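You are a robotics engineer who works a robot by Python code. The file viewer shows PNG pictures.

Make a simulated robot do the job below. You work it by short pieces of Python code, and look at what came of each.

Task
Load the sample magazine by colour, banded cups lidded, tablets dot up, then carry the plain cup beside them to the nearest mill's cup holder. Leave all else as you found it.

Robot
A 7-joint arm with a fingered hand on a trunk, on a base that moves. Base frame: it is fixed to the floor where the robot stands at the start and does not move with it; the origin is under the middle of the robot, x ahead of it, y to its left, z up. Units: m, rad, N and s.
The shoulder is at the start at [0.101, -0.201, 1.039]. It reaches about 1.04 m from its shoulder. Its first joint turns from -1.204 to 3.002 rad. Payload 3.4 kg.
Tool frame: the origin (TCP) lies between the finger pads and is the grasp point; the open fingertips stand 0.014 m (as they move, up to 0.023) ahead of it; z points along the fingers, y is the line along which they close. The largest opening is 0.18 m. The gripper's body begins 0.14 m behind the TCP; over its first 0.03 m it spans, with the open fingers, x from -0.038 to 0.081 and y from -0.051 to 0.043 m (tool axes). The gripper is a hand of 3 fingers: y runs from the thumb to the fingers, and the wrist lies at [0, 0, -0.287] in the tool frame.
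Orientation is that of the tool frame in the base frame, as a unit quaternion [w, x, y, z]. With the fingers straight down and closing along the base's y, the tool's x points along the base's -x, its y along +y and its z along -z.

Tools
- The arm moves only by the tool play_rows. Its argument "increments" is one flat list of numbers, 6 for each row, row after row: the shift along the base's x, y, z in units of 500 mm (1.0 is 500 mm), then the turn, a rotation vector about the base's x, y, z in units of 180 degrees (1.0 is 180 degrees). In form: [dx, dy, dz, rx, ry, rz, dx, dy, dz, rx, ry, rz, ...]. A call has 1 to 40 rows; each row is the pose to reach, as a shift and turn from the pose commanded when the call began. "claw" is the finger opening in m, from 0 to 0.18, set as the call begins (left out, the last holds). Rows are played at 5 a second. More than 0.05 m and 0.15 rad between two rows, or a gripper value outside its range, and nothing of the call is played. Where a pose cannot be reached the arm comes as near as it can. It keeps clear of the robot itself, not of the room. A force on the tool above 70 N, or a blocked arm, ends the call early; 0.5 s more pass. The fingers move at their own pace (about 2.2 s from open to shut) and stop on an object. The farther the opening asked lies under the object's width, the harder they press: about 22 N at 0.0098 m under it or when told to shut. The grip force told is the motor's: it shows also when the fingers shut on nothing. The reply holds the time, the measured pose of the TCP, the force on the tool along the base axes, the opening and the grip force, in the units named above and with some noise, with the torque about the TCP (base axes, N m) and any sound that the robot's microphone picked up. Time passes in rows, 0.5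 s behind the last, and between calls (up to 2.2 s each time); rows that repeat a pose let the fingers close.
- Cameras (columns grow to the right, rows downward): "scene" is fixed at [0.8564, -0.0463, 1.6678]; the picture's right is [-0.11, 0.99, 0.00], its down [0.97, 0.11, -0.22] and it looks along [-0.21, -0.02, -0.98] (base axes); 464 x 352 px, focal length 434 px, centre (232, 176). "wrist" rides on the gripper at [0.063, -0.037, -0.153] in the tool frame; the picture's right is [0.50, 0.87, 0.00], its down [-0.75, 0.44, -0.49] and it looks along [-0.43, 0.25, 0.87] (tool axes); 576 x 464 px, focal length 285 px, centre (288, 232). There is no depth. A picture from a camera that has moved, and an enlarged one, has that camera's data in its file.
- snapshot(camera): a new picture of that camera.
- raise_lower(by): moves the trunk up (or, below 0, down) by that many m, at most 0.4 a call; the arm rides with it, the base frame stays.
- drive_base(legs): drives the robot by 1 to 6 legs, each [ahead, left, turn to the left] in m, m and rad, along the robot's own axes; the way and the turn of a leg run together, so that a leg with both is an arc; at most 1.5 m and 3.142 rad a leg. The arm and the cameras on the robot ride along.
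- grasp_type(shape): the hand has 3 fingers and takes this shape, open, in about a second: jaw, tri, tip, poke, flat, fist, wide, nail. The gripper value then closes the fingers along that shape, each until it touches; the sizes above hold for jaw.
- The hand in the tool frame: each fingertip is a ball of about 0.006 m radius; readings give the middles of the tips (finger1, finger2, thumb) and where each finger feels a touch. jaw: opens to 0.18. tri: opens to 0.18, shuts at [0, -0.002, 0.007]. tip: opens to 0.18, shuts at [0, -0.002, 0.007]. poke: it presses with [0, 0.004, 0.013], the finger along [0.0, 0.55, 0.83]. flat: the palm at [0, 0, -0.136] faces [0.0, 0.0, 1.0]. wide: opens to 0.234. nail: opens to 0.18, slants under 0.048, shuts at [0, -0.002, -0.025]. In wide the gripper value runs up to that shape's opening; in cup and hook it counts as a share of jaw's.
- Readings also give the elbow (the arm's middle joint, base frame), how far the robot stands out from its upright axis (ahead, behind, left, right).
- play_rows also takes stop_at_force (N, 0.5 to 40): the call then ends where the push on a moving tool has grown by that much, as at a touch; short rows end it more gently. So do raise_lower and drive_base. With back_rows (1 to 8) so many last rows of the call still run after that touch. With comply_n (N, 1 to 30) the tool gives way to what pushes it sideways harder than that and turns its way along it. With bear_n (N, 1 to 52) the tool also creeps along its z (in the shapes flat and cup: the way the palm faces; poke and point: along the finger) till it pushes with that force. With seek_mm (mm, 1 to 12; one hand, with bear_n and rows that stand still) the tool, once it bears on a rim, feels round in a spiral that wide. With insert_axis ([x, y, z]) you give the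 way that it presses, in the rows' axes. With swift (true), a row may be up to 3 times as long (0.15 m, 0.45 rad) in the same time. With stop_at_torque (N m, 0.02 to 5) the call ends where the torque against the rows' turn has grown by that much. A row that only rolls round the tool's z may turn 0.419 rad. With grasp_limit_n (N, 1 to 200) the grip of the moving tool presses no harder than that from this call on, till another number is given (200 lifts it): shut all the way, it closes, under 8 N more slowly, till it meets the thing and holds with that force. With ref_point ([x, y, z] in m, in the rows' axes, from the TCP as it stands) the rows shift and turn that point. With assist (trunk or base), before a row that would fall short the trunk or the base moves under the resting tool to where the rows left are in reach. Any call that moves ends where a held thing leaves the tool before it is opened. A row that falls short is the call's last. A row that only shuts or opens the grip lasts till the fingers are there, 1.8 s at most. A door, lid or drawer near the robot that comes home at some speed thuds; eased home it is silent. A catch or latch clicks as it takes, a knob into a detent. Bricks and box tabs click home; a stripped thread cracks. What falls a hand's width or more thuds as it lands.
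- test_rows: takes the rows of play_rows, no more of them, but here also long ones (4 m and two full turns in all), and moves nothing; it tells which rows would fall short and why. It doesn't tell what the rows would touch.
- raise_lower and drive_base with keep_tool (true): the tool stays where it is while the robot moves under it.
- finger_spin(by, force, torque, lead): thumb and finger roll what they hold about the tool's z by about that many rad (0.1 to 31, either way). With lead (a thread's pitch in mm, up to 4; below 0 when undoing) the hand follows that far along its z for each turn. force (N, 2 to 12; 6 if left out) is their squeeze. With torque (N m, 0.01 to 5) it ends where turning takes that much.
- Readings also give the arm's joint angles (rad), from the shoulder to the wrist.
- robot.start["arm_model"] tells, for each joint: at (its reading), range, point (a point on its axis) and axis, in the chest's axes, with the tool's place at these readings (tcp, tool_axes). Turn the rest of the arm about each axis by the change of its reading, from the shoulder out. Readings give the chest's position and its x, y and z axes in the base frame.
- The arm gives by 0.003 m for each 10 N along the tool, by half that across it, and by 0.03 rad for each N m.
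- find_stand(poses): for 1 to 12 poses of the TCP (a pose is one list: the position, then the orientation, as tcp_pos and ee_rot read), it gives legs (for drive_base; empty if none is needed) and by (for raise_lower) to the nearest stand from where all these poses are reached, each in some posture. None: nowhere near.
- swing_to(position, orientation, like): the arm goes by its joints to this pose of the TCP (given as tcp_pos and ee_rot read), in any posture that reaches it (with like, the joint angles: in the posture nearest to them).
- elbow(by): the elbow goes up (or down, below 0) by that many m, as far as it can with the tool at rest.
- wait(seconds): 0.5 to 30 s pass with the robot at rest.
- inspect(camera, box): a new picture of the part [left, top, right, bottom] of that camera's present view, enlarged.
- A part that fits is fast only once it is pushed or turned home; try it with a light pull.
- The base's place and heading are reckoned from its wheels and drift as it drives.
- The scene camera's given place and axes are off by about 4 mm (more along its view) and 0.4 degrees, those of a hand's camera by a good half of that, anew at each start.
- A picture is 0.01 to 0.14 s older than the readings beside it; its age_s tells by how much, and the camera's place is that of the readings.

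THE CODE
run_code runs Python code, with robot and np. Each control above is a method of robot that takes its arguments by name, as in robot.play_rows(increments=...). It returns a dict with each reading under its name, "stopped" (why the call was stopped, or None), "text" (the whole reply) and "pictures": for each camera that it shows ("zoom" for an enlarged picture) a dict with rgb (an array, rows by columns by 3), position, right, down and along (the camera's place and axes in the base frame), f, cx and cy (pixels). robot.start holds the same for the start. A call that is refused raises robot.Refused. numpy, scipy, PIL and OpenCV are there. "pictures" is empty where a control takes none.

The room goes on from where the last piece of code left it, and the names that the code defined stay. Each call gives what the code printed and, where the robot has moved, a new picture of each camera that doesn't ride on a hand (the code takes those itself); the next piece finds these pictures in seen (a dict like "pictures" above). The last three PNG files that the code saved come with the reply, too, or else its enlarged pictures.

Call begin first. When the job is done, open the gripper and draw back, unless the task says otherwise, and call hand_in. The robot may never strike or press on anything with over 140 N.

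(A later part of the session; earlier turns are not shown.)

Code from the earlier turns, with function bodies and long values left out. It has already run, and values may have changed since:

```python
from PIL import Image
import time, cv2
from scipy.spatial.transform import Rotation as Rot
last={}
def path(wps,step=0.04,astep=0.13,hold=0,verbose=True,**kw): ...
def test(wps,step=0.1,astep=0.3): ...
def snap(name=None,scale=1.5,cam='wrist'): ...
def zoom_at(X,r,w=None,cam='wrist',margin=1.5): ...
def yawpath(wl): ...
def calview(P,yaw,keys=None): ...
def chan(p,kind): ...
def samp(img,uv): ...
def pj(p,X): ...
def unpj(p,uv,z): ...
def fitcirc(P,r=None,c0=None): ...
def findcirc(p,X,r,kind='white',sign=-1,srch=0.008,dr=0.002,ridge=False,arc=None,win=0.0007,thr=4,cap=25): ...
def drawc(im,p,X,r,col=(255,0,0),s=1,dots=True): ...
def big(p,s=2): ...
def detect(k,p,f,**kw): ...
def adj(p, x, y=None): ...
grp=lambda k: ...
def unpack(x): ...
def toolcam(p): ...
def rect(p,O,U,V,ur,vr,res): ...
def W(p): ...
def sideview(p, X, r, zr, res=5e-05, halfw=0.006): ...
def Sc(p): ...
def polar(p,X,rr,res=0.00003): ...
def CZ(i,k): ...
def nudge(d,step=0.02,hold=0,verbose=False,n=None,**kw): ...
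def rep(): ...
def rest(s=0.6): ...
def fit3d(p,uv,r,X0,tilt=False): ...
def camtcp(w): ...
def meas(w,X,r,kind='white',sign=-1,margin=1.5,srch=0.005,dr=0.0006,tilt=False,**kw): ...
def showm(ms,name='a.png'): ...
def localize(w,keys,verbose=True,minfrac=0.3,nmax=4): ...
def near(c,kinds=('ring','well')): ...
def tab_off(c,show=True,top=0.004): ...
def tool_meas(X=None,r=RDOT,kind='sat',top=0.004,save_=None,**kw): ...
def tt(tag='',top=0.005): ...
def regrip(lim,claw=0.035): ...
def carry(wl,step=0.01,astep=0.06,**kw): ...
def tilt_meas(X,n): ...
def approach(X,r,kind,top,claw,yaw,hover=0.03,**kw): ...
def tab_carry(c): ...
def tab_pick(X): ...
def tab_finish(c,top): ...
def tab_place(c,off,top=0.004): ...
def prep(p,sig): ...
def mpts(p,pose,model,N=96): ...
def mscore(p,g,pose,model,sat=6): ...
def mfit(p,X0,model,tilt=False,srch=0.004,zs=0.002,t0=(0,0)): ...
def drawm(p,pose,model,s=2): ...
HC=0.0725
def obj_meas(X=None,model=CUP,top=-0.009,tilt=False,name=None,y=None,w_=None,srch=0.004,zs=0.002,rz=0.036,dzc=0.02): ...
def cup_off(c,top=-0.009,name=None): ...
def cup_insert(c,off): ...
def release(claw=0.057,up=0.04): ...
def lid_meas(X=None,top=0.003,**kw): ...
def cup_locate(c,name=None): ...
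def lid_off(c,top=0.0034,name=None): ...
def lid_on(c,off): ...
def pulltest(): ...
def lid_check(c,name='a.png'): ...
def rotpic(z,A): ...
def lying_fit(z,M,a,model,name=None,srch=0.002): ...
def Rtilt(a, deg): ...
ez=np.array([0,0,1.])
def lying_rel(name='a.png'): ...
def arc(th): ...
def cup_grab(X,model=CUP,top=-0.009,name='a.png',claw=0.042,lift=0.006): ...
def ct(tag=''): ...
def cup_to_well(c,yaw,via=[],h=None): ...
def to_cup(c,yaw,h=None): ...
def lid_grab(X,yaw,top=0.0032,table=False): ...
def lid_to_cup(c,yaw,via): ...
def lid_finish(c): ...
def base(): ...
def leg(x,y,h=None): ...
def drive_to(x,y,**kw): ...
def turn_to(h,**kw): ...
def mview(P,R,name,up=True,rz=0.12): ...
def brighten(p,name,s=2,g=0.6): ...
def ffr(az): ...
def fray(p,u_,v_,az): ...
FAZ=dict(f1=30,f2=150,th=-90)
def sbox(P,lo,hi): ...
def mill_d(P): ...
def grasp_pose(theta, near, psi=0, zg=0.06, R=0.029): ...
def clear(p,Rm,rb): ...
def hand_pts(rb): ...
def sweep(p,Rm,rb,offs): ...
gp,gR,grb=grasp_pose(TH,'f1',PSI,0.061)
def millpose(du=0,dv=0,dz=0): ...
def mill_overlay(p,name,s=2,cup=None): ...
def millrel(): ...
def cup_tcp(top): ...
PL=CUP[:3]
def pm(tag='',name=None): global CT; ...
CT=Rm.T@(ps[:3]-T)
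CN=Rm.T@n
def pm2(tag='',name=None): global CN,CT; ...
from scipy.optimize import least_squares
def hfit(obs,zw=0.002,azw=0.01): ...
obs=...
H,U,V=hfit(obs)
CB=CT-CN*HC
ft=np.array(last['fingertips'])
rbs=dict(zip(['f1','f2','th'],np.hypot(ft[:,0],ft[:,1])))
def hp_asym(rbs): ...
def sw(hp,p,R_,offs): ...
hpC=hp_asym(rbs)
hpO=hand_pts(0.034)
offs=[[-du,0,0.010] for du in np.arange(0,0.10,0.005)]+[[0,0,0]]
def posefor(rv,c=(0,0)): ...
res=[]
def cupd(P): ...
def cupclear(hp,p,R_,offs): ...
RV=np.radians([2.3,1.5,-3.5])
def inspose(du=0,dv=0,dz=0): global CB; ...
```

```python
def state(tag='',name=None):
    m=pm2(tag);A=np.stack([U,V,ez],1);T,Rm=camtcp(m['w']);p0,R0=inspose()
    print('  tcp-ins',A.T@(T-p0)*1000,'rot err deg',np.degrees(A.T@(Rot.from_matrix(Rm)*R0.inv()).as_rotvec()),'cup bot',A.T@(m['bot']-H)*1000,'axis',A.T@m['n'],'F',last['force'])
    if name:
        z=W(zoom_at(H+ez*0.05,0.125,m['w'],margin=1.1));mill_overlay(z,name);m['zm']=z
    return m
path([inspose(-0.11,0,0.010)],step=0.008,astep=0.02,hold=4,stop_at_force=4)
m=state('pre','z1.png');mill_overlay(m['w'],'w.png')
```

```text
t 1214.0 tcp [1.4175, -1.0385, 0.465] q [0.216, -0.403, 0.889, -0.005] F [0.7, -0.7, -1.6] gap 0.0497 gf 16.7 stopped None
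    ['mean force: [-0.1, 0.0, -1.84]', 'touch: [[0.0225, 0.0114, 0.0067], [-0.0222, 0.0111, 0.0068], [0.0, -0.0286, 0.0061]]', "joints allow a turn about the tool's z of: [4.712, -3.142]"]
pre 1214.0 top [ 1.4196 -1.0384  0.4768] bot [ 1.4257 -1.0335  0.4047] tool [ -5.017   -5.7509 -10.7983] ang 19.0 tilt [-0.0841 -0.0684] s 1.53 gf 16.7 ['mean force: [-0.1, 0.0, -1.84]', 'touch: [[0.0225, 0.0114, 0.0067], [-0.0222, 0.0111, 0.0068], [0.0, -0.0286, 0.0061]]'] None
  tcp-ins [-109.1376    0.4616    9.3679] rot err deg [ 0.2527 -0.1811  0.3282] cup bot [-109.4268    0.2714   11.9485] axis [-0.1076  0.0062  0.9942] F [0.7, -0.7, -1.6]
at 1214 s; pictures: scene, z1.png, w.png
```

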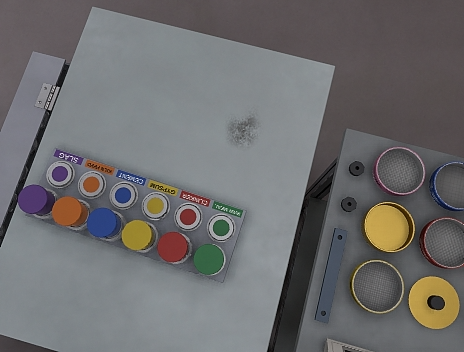

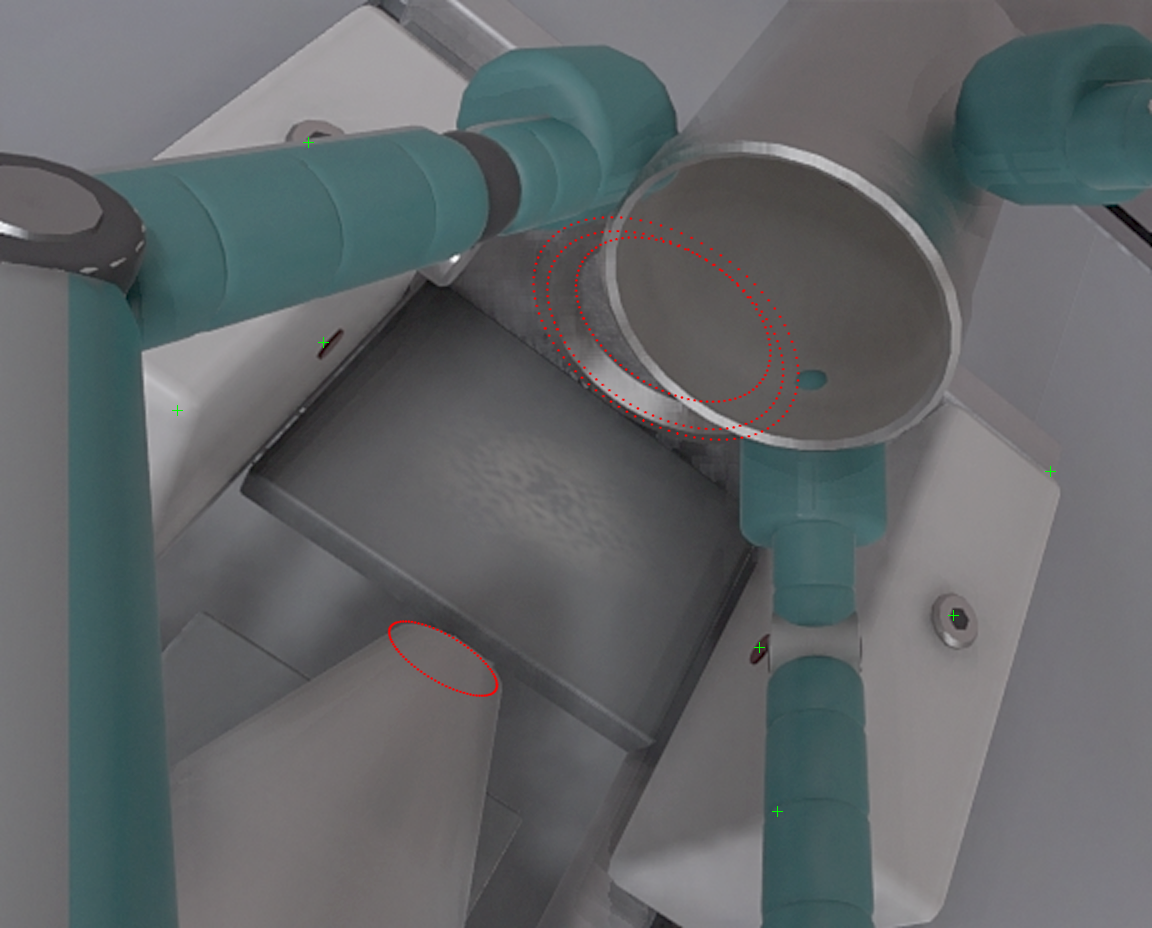

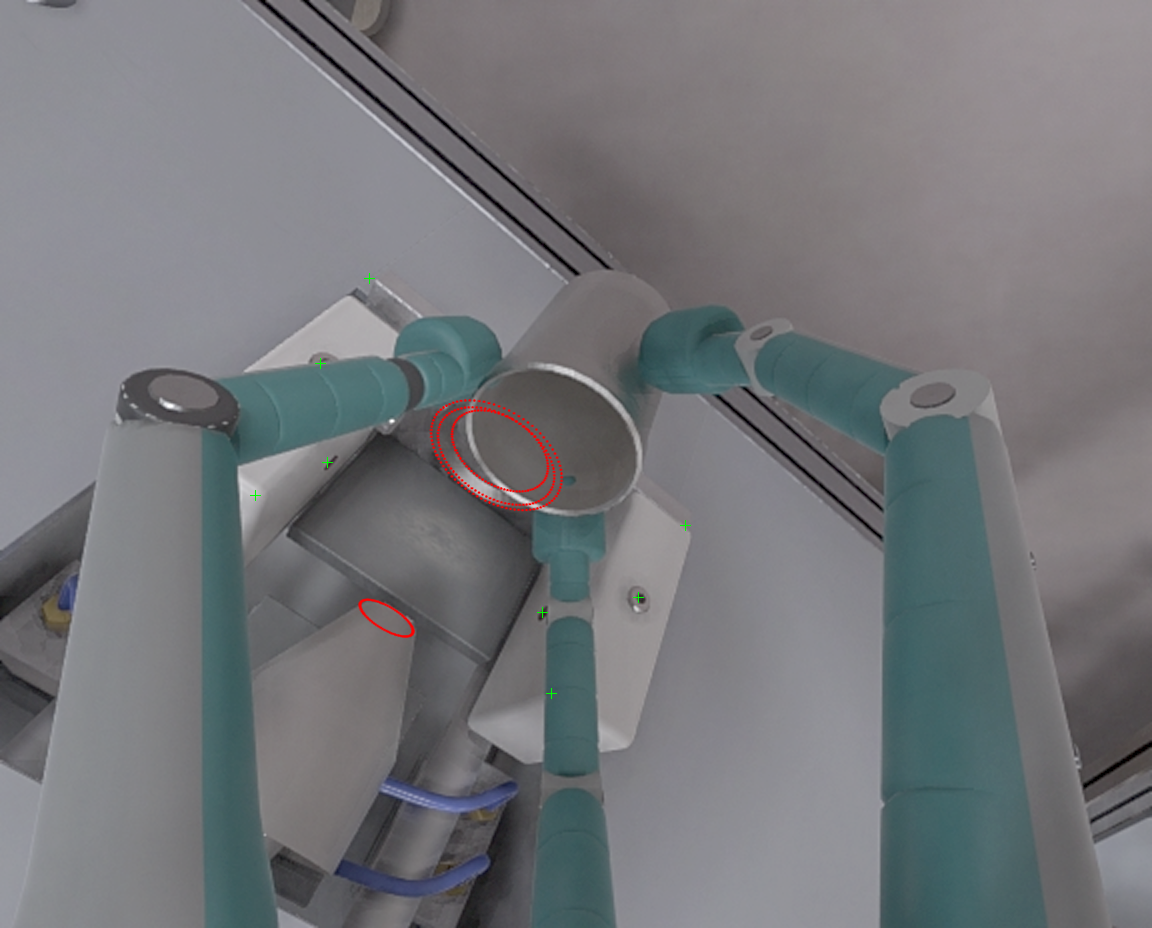

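```python
zC=m['zm']
obs2=[(zC,2,(960,619),(-47.2,78.5,56),0.5),(zC,2,(760,649),(1,59,61),0.7),(zC,2,(330,343),(1,-59,61),0.7),(zC,2,(316,142),(-47.2,-77.7,56),1.0),(zC,2,(190,408),(-43.5,-60,110),1.5),(zC,2,(1052,472),(-42.5,93.5,0),1.5)]
H,U,V=hfit(obs2+[(a,b,c,d,e*1.5) for a,b,c,d,e in obs],zw=0.001)
A=np.stack([U,V,ez],1)
def to_ins(du,dv,dz,m,**kw):
    T,Rm=camtcp(m['w']);d=inspose(du,dv,dz)[0]-T;print('move',A.T@d*1000);return nudge(d,**kw)
to_ins(-0.055,0,0.010,m,step=0.005,hold=4,stop_at_force=3)
m=state('in1','z1.png')
```

```text
shift uvz [-0.494   0.7169 -0.117 ] daz -0.2835191281407298 res [-1.1 -0.5  0.8 -0.2 -0.9 -0.2 -0.4  0.  -0.7  0.4  0.2  0.2  1.   0.8  1.2  0.7  0.5 -0.5  0.4  0.1 -0.5 -0.3  1.  -0.2 -0.1 -0.5]
move [53.6593  0.8366  0.5151]
in1 1217.1 top [ 1.459  -1.0039  0.4784] bot [ 1.4654 -0.9997  0.4063] tool [ -5.2711  -4.9298 -10.8234] ang 19.0 tilt [-0.0885 -0.0594] s 1.53 gf 17.6 ['mean force: [-0.08, 0.17, -1.58]', 'touch: [[0.0234, 0.0114, 0.0071], [-0.0225, 0.0105, 0.0061], [0.0008, -0.0271, 0.0058]]'] None
  tcp-ins [-56.5386  -2.3642  11.1028] rot err deg [ 0.2394 -0.195   0.5408] cup bot [-56.8    -2.537  13.646] axis [-0.1048  0.0152  0.9944] F [0.5, 0.6, -2.0]
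at 1217 s; pictures: scene, z1.png
```

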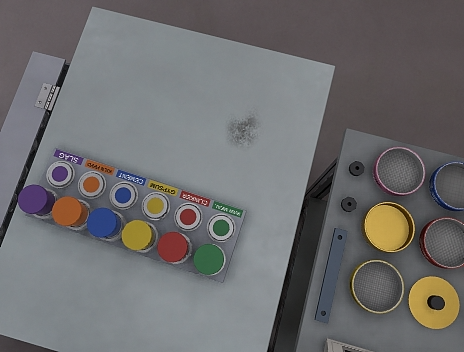

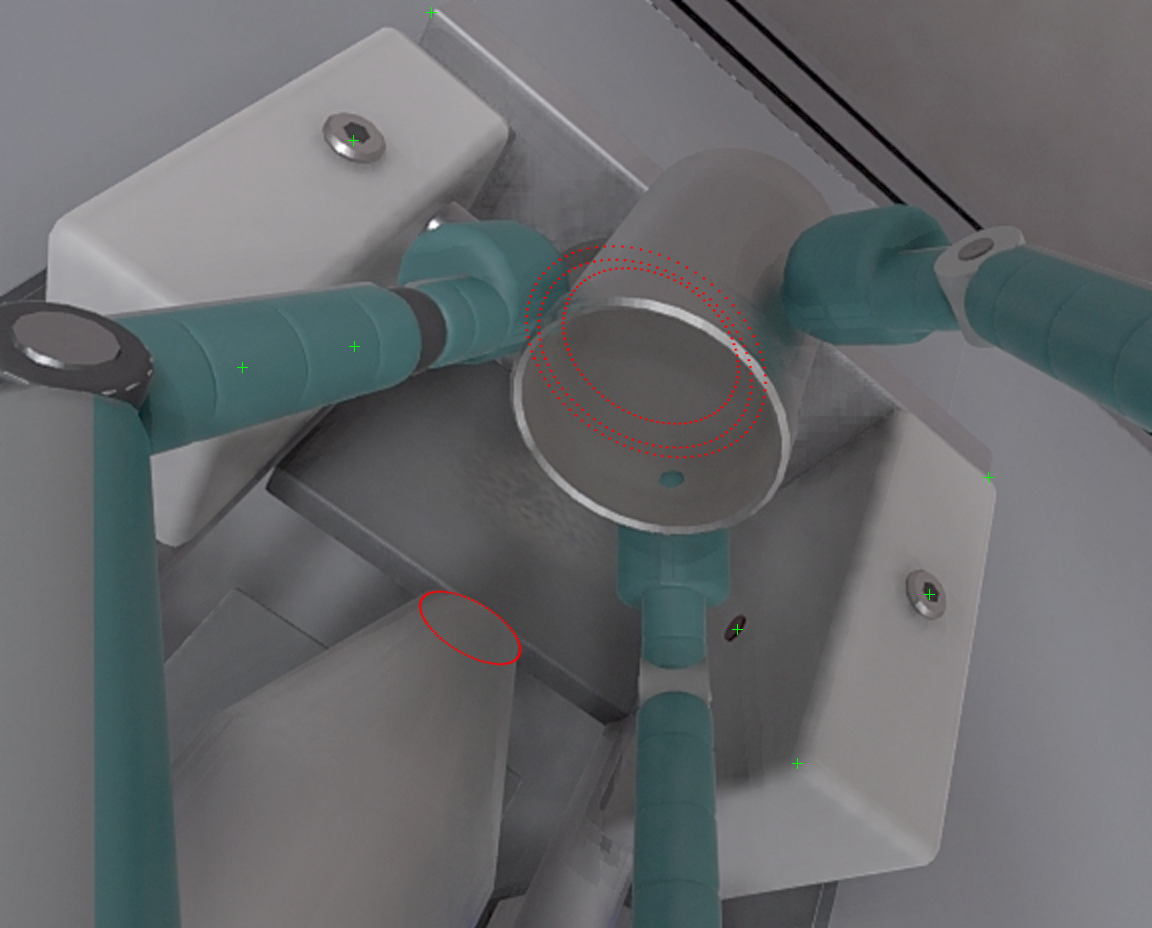

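```python
to_ins(-0.02,0,0.0095,m,step=0.004,hold=4,stop_at_force=2.5)
m=state('in2','z1.png')
```

```text
move [36.5386  2.3642 -1.6028]
in2 1220.1 top [ 1.4839 -0.977   0.4769] bot [ 1.49   -0.9725  0.4048] tool [ -5.0623  -5.0446 -10.8047] ang 19.0 tilt [-0.0857 -0.0617] s 1.56 gf 17.3 ['mean force: [-0.18, -0.23, -2.17]', 'touch: [[0.0234, 0.0111, 0.0068], [-0.0229, 0.011, 0.0061], [0.0002, -0.0265, 0.0063]]'] None
  tcp-ins [-19.9935   1.2306   9.6206] rot err deg [ 0.296  -0.1316  0.4713] cup bot [-20.3257   1.1052  12.1552] axis [-0.1044  0.0116  0.9945] F [-0.1, -0.6, -1.5]
Traceback (most recent call last):
  File "code135", line 2, in <module>
    m=state('in2','z1.png')
  File "code133", line 5, in state
    z=W(zoom_at(H+ez*0.05,0.125,m['w'],margin=1.1));mill_overlay(z,name);m['zm']=z
  File "code31", line 3, in W
    def W(p): return adj(p,MOUNT)
                     ~~~^^^^^^^^^
  File "code27", line 11, in adj
    q=dict(p);C=np.stack([p['right'],p['down'],p['along']],1)
TypeError: 'NoneType' object is not iterable
at 1220 s; pictures: scene, 2136_zoom.png
```

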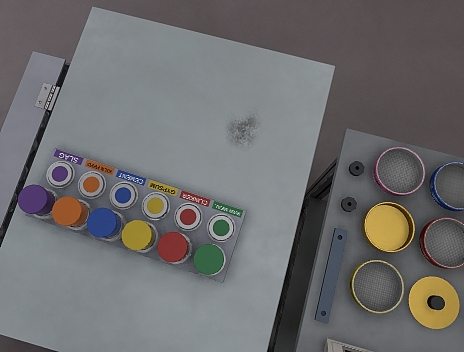

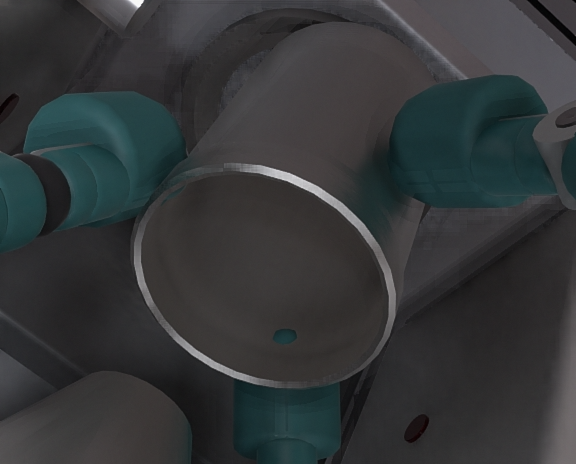

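```python
def state(tag='',name=None):
    m=pm2(tag);A=np.stack([U,V,ez],1);T,Rm=camtcp(m['w']);p0,R0=inspose()
    print('  tcp-ins',A.T@(T-p0)*1000,'rot err deg',np.degrees(A.T@(Rot.from_matrix(Rm)*R0.inv()).as_rotvec()),'cup bot',A.T@(m['bot']-H)*1000,'axis',A.T@m['n'],'F',last['force'])
    if name:
        z=W(zoom_at(H+ez*0.03,0.06,m['w'],margin=1.1));mill_overlay(z,name);m['zm']=z;mill_overlay(m['w'],'w.png')
    return m
m=state('in2')
to_ins(0,0,0.009,m,step=0.004,hold=4,stop_at_force=2.5)
m=state('in3','z1.png')
```

```text
in2 1220.1 top [ 1.4839 -0.9769  0.4768] bot [ 1.4901 -0.9725  0.4048] tool [ -5.0704  -5.0177 -10.7675] ang 18.9 tilt [-0.0871 -0.0616] s 1.57 gf 17.3 ['mean force: [-0.18, -0.23, -2.17]', 'touch: [[0.0234, 0.0111, 0.0068], [-0.0229, 0.011, 0.0061], [0.0002, -0.0265, 0.0063]]'] None
  tcp-ins [-19.9009   1.1791   9.5653] rot err deg [ 0.296  -0.1316  0.4713] cup bot [-20.2326   1.0547  12.1282] axis [-0.1054  0.0126  0.9944] F [-0.1, -0.6, -1.5]
move [19.9009 -1.1791 -0.5653]
in3 1222.2 top [ 1.4995 -0.9645  0.4744] bot [ 1.5058 -0.9599  0.4024] tool [ -5.0453  -4.9287 -10.8355] ang 19.0 tilt [-0.0869 -0.0639] s 1.19 gf 17.4 ['mean force: [0.26, 0.15, -1.87]', 'touch: [[0.0238, 0.0098, 0.0066], [-0.0216, 0.0112, 0.0062], [0.0001, -0.0269, 0.0058]]'] None
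  tcp-ins [-0.0161  0.0726  7.176 ] rot err deg [ 0.2455 -0.266   0.5342] cup bot [-0.2066 -0.0959  9.728 ] axis [-0.1067  0.0108  0.9942] F [-1.3, -0.5, -2.2]
at 1222 s; pictures: scene, z1.png, w.png
```

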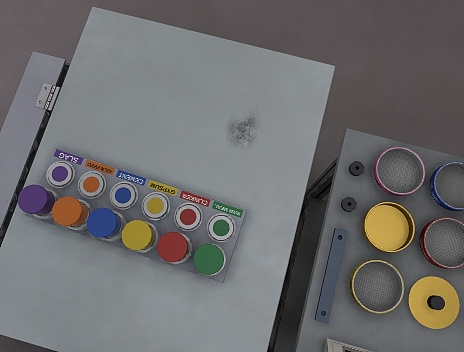

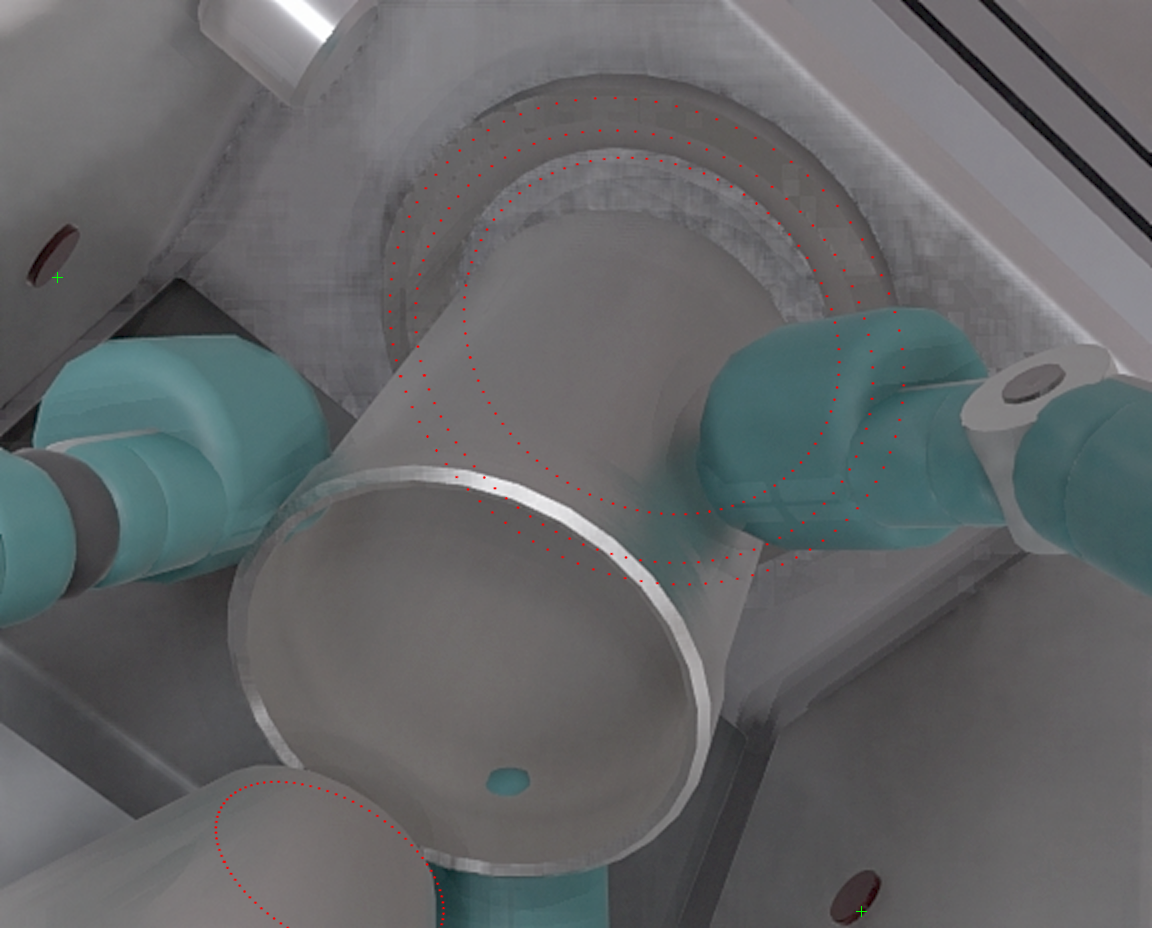

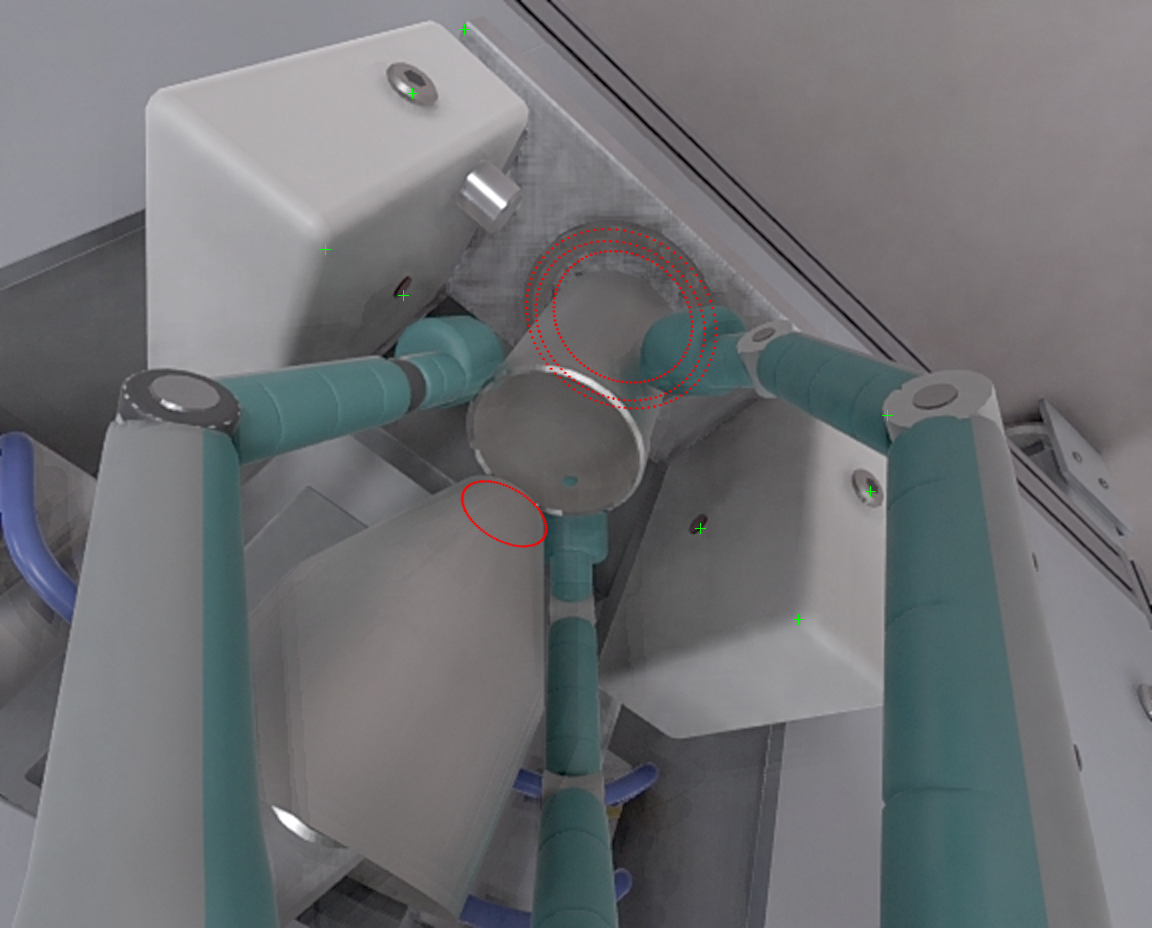

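```python
zD=m['zm'];wD=m['w']
obs3=[(zD,2,(53,256),(1,-59,61),0.6),(zD,2,(856,897),(1,59,61),0.6),(wD,2,(413,81),(-47.2,-77.7,56),0.7),(wD,2,(871,486),(-47.2,78.5,56),0.7),(wD,2,(468,22),(-42.5,-93.5,0),1.0)]
H,U,V=hfit(obs3,zw=0.002,azw=0.005);A=np.stack([U,V,ez],1)
print(A.T@(m['bot']-H)*1000)
im=(255*(big(zD,2)/255.)**0.6).astype(np.uint8)
for r_,dz in((0.037,0.005),(0.033,0.005),(0.0275,0.0),(0.012,0.1035)): drawc(im,zD,H+[0,0,dz],r_,s=2)
u_,_=mpts(zD,m['ps'],PL+[(-HC+0.001,0.0245,90)],50)
for a_,b_ in u_*2: cv2.circle(im,(int(a_),int(b_)),1,(0,255,255),-1)
Image.fromarray(im).save('z1.png')
```

```text
shift uvz [-1.1961 -1.3837 -0.89  ] daz -0.23814399316937654 res [ 0.4 -0.   0.8 -0.1 -0.2  0.7 -0.1  0.  -1.2 -0.6 -0.4 -0.8]
[ 0.9842  1.2919 10.6179]
at 1222 s; pictures: z1.png
```

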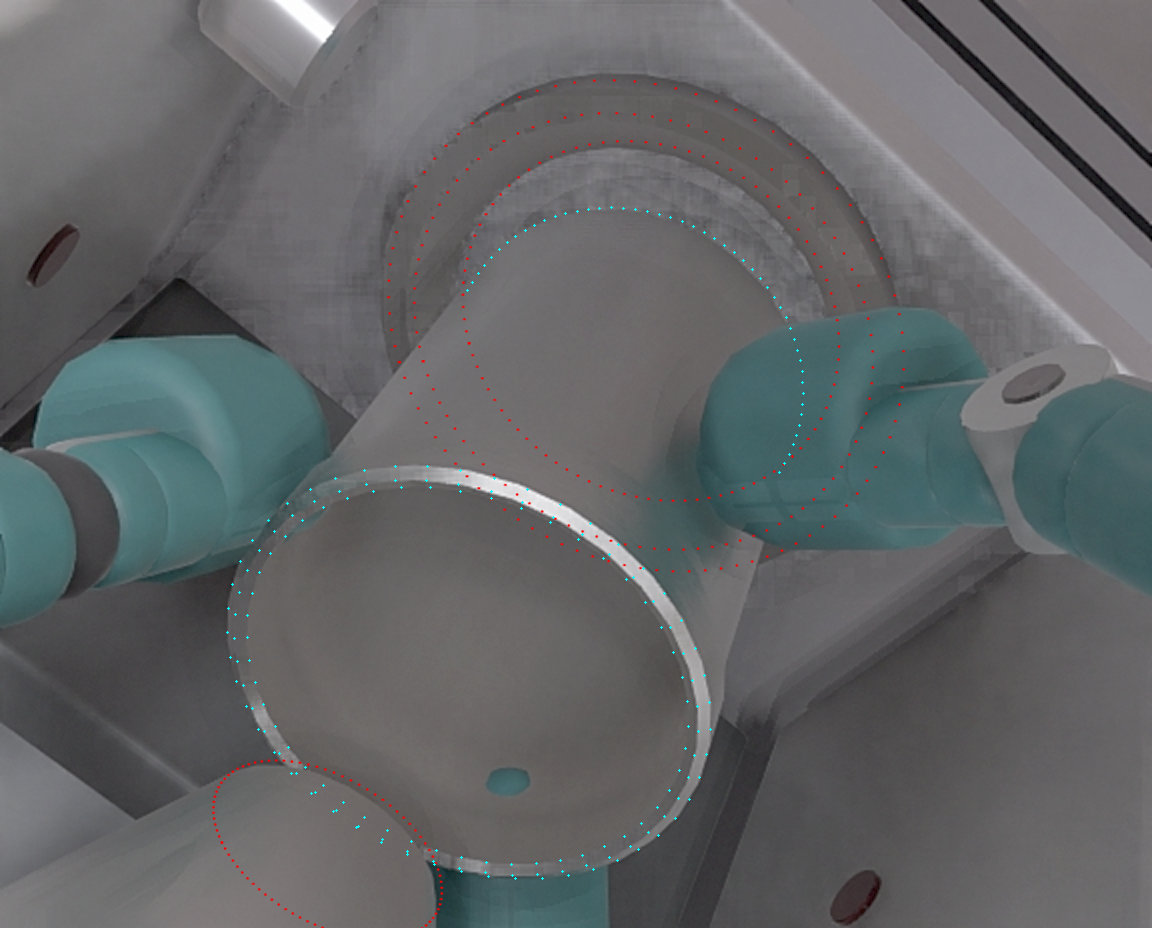

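```python
nudge(A@np.array([-0.001,-0.0013,-0.004]),step=0.002,hold=3,stop_at_force=2.5)
m=state('dn1')
nudge([0,0,-0.008],step=0.0008,hold=2,stop_at_force=2.0);print(last['stopped']);rest(0.8)
m=state('dn2','z1.png')
```

```text
dn1 1223.6 top [ 1.5    -0.9647  0.4715] bot [ 1.5064 -0.96    0.3995] tool [ -5.034   -4.8912 -10.7979] ang 18.8 tilt [-0.0889 -0.0649] s 1.46 gf 16.6 ['mean force: [-0.13, -0.24, -1.84]', 'touch: [[0.0231, 0.0113, 0.0068], [-0.022, 0.011, 0.0064], [0.0, -0.0271, 0.0063]]'] None
  tcp-ins [1.6334 0.9033 5.112 ] rot err deg [ 0.2482 -0.1903  0.7542] cup bot [1.378  0.7722 7.7369] axis [-0.1088  0.0109  0.994 ] F [0.1, 0.2, -1.8]
stopped in row 7: the force on the tool changed by as much as was asked; the commanded pose now lies on the row's line, as far along as the tool got
dn2 1226.2 top [ 1.5004 -0.9655  0.4698] bot [ 1.5063 -0.9611  0.3977] tool [ -5.2576  -4.9665 -10.7869] ang 19.3 tilt [-0.0806 -0.0621] s 1.47 gf 17.0 ['mean force: [-0.21, -0.04, -0.29]', 'touch: [[0.0232, 0.0121, 0.0068], [-0.0218, 0.0112, 0.006], [-0.0002, -0.0272, 0.0049]]'] None
  tcp-ins [0.8524 0.2163 3.5409] rot err deg [ 0.2827 -0.1847  0.687 ] cup bot [0.5848 0.1068 5.9643] axis [-0.1009  0.0075  0.9949] F [-0.2, -0.7, -0.7]
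at 1226 s; pictures: scene, z1.png, w.png
```

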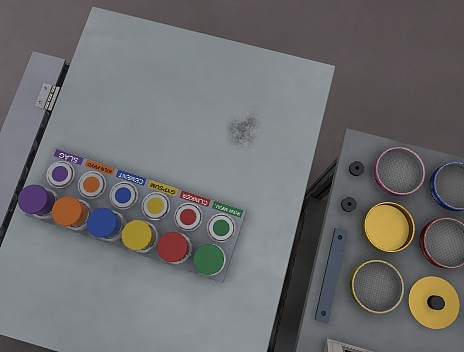

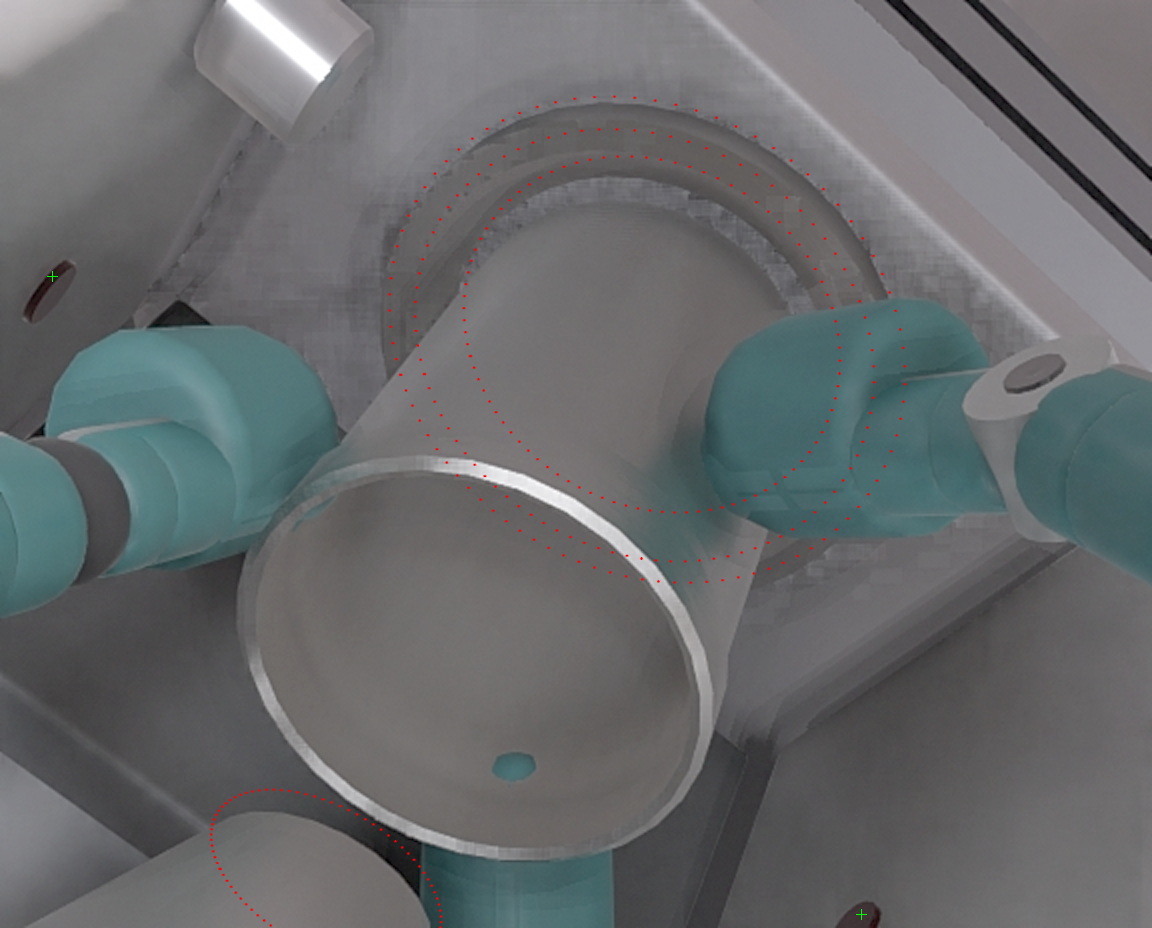

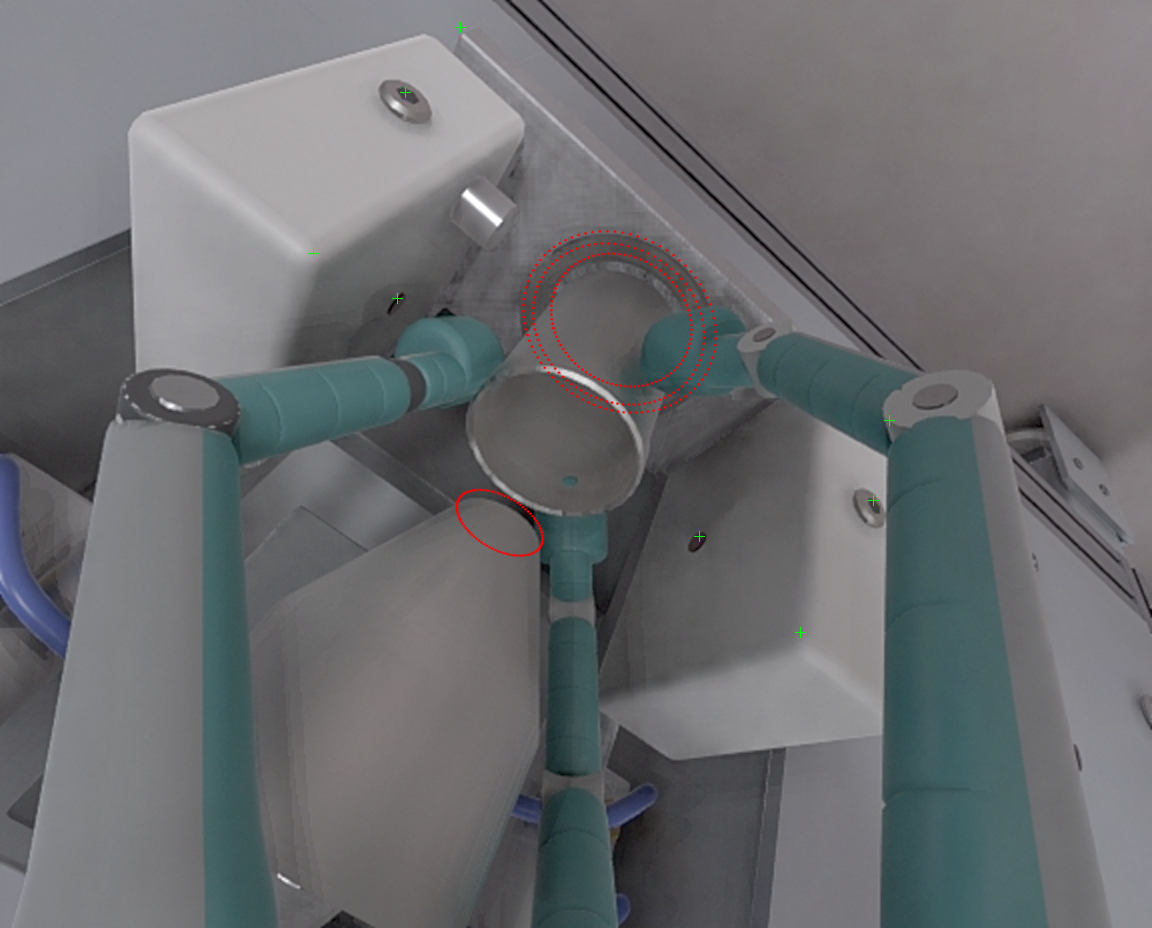

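```python
zD=m['zm'];wD=m['w'];H_keep=H.copy()
obs3=[(zD,2,(50,292),(1,-59,61),0.6),(wD,2,(697,542),(1,59,61),0.8),(wD,2,(406,98),(-47.2,-77.7,56),0.7),(wD,2,(873,506),(-47.2,78.5,56),0.7),(wD,2,(463,35),(-42.5,-93.5,0),1.0)]
H,U,V=hfit(obs3,zw=0.003,azw=0.005);A=np.stack([U,V,ez],1)
print(A.T@(m['bot']-H)*1000,'low edge z',(m['bot']-H)[2]-0.0245*np.hypot(*m['n'][:2]))
T,Rm=camtcp(wD);R_=A.T@Rm;p_=A.T@(T-H);print('p-gp',(p_-gp)*1000)
balls=np.array([hpO[1][i] for i,a in enumerate(hpO[0]) if a.endswith('ball')])@R_.T
r=least_squares(lambda x:np.hypot(*(balls[:,:2]+x[:2]).T)-x[2],[0,0,0.03]);po=np.r_[r.x[:2],p_[2]];print('shift to centre the open hand',(po-p_)*1000)
print(sw(hpO,po,R_,[[0,0,0]]),cupclear(hpO,po,R_,[np.zeros(3)]));print(sw(hpO,p_,R_,[[0,0,0]]))
for up in (0.018,0.02,0.022):
    o=[np.array([0,0,u_]) for u_ in np.linspace(0,up,5)]+[np.array([-du,0,up]) for du in np.arange(0,0.10,0.004)]
    d=sw(hpO,po,R_,o);print('   up',up,{k:v for k,v in d.items() if v[0]<9},cupclear(hpO,po,R_,o[5:]))
```

```text
shift uvz [0.9672 0.8933 0.9382] daz -0.11277898007752221 res [ 0.4 -0.1  0.8 -0.3 -0.   0.7 -0.3  0.1 -1.  -0.8  0.3 -0.4]
[-0.3809 -0.7872  5.0261] low edge z 0.0025466538688801174
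p-gp [-3.9714  0.7055  4.1722]
shift to centre the open hand [ 4.2072 -0.5827  0.    ]
{'L': (7.9, 'f2mid'), 'R': (5.1, 'thmid'), 'pin': (18.9, 'thpad'), 'plate': (29.3, 'f1pad'), 'back': (3.6, 'f2pad'), 'funnel': (8.0, 'f2prox'), 'chute': (8.6, 'palm'), 'panel': (18.5, 'f2prox')} {'f1': (np.float64(0.5), 'f1ball', 0), 'f2': (np.float64(0.1), 'f2pad', 0), 'th': (np.float64(-1.4), 'thpad', 0)}
{'L': (7.3, 'f2mid'), 'R': (5.7, 'thmid'), 'pin': (16.1, 'thpad'), 'plate': (29.3, 'f1pad'), 'back': (7.8, 'f2pad'), 'funnel': (9.5, 'f2prox'), 'chute': (11.9, 'palm'), 'panel': (21.2, 'f2prox')}
   up 0.018 {'L': (7.9, 'f2mid'), 'R': (5.1, 'thmid'), 'back': (3.6, 'f2pad'), 'funnel': (5.8, 'f2pad'), 'chute': (8.6, 'palm'), 'panel': (5.6, 'f2prox')} {'f1': (np.float64(0.5), 'f1ball', 0), 'f2': (np.float64(4.8), 'f2ball', 3), 'th': (np.float64(5.5), 'thball', 0)}
   up 0.02 {'L': (7.9, 'f2mid'), 'R': (5.1, 'thmid'), 'back': (3.6, 'f2pad'), 'funnel': (4.8, 'f2pad'), 'chute': (8.6, 'palm'), 'panel': (4.2, 'f2prox')} {'f1': (np.float64(0.5), 'f1ball', 0), 'f2': (np.float64(6.8), 'f2ball', 3), 'th': (np.float64(7.2), 'thball', 0)}
   up 0.022 {'L': (7.9, 'f2mid'), 'R': (5.1, 'thmid'), 'back': (3.6, 'f2pad'), 'funnel': (3.9, 'f2pad'), 'chute': (8.6, 'palm'), 'panel': (2.9, 'f2prox')} {'f1': (np.float64(0.5), 'f1ball', 0), 'f2': (np.float64(8.8), 'f2ball', 3), 'th': (np.float64(8.9), 'thball', 0)}
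at 1226 s; pictures: none, as the robot has not moved
```

```python
r=nudge(A@np.array([0.004,-0.0005,-0.0005]),n=4,hold=5,claw=0.056,stop_at_force=4);print(r['text'])
rest(1.0)
CT0,CN0=CT.copy(),CN.copy()
def standing(tag,name='z1.png',srch=0.004):
    w_=W(snap('w.png'));z=W(zoom_at(H+ez*0.04,0.055,w_,margin=1.1))
    best=None
    for t0 in [(0,0),tuple((A@np.array([-0.05,0,1]))[:2])]:
        ps,s=mfit(z,H+ez*(HC+0.002),PL,True,srch,0.002,t0)
        if best is None or s>best[1]: best=(ps,s)
    ps,s=best;n=np.array([ps[3],ps[4],1]);n/=np.linalg.norm(n)
    print(tag,'top',A.T@(ps[:3]-H)*1000,'axis',A.T@n,'s %.2f'%s)
    im=(255*(drawm(z,ps,PL+[(-HC+0.001,0.0245,90)],2)/255.)**0.6).astype(np.uint8);Image.fromarray(im).save(name)
    return dict(w=w_,z=z,ps=ps)
m=standing('released');rep()
```

```text
t: 1228.5
tcp_pos: [1.5013, -0.9631, 0.4569]
ee_rot: [0.216, -0.403, 0.889, -0.005]
force: [0.1, -0.3, 0.3]
mean force: [0.51, 0.09, -0.15]
ft_torque: [0.0, -0.02, -0.02]
finger_gap: 0.0538
gripper_force: 0.1
shape: jaw
fingertips: [[0.028, 0.0152, 0.0058], [-0.0275, 0.0131, 0.0062], [0.0002, -0.0327, 0.0077]]
touch: [-, [-0.0234, 0.0121, 0.0056], [-0.0012, -0.0275, 0.0068]]
joint angles: [1.351, 0.319, -0.902, 1.417, 0.398, -1.536, -0.948]
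elbow: [1.2748, -1.3547, 0.6595]
joints allow a turn about the tool's z of: [4.712, -2.443]
trunk travel left (down, up): [-0.02, 0.523]
robot x, y, heading: [0.7397, -1.435, 0.728]
stands out: [0.929, 0.285, 0.256, 0.385]
chest position: [0.8609, -1.329, 0.9115]
chest axes: [[0.6348, 0.5674, -0.5245], [-0.665, 0.7468, 0.0031], [0.3935, 0.3469, 0.8514]]
released top [-0.427  -1.354  75.8912] axis [-0.0034  0.0009  1.    ] s 1.47
t 1229.5 tcp [1.5013, -0.9631, 0.4567] q [0.216, -0.403, 0.889, -0.005] F [1.1, -0.4, 0.1] gap 0.0553 gf 0.0 ['mean force: [0.45, 0.12, 0.07]', 'fingertips: [[0.028, 0.0152, 0.0058], [-0.0281, 0.0141, 0.0063], [-0.0002, -0.0336, 0.0063]]', 'touch: [-, [-0.0224, 0.0124, 0.0046], [-0.0016, -0.0276, 0.0046]]']
at 1229 s; pictures: scene, w.png, z1.png
```

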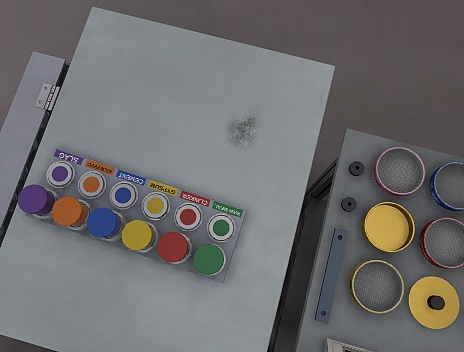

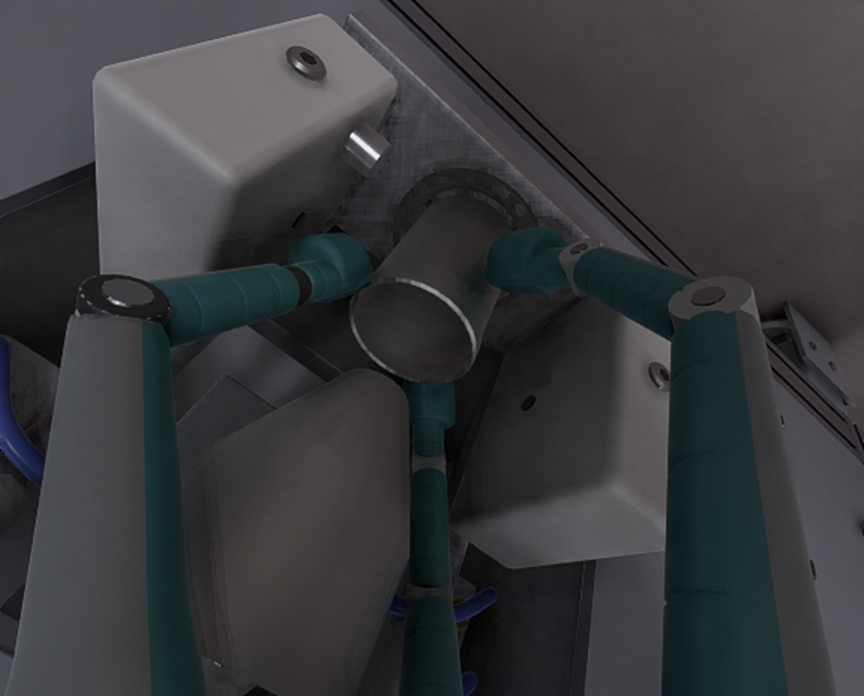

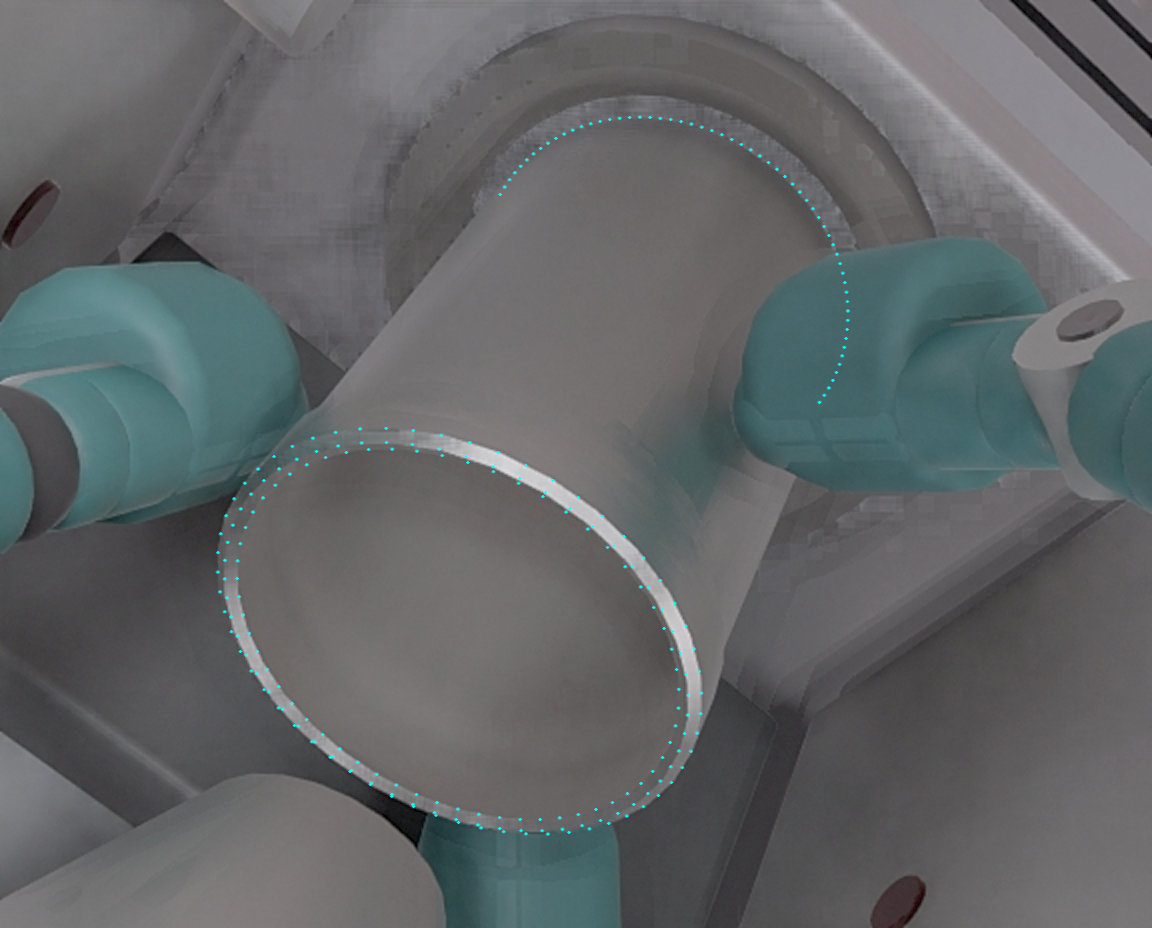

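```python
r=nudge(A@np.array([0.0005,0,0.0005]),n=1,hold=5,claw=0.0595,stop_at_force=4);rep();print(last['stopped'])
m=standing('opened')
```

```text
t 1230.8 tcp [1.5013, -0.9614, 0.4568] q [0.216, -0.403, 0.889, -0.005] F [0.5, -0.6, 1.3] gap 0.0588 gf 0.2 ['mean force: [-0.34, -0.18, 0.08]', 'fingertips: [[0.0307, 0.0179, 0.0074], [-0.0309, 0.0174, 0.0063], [-0.0002, -0.0358, 0.0077]]']
None
opened top [-0.384  -1.3043 74.7981] axis [-0.0021 -0.0007  1.    ] s 1.50
at 1231 s; pictures: scene, w.png, z1.png
```

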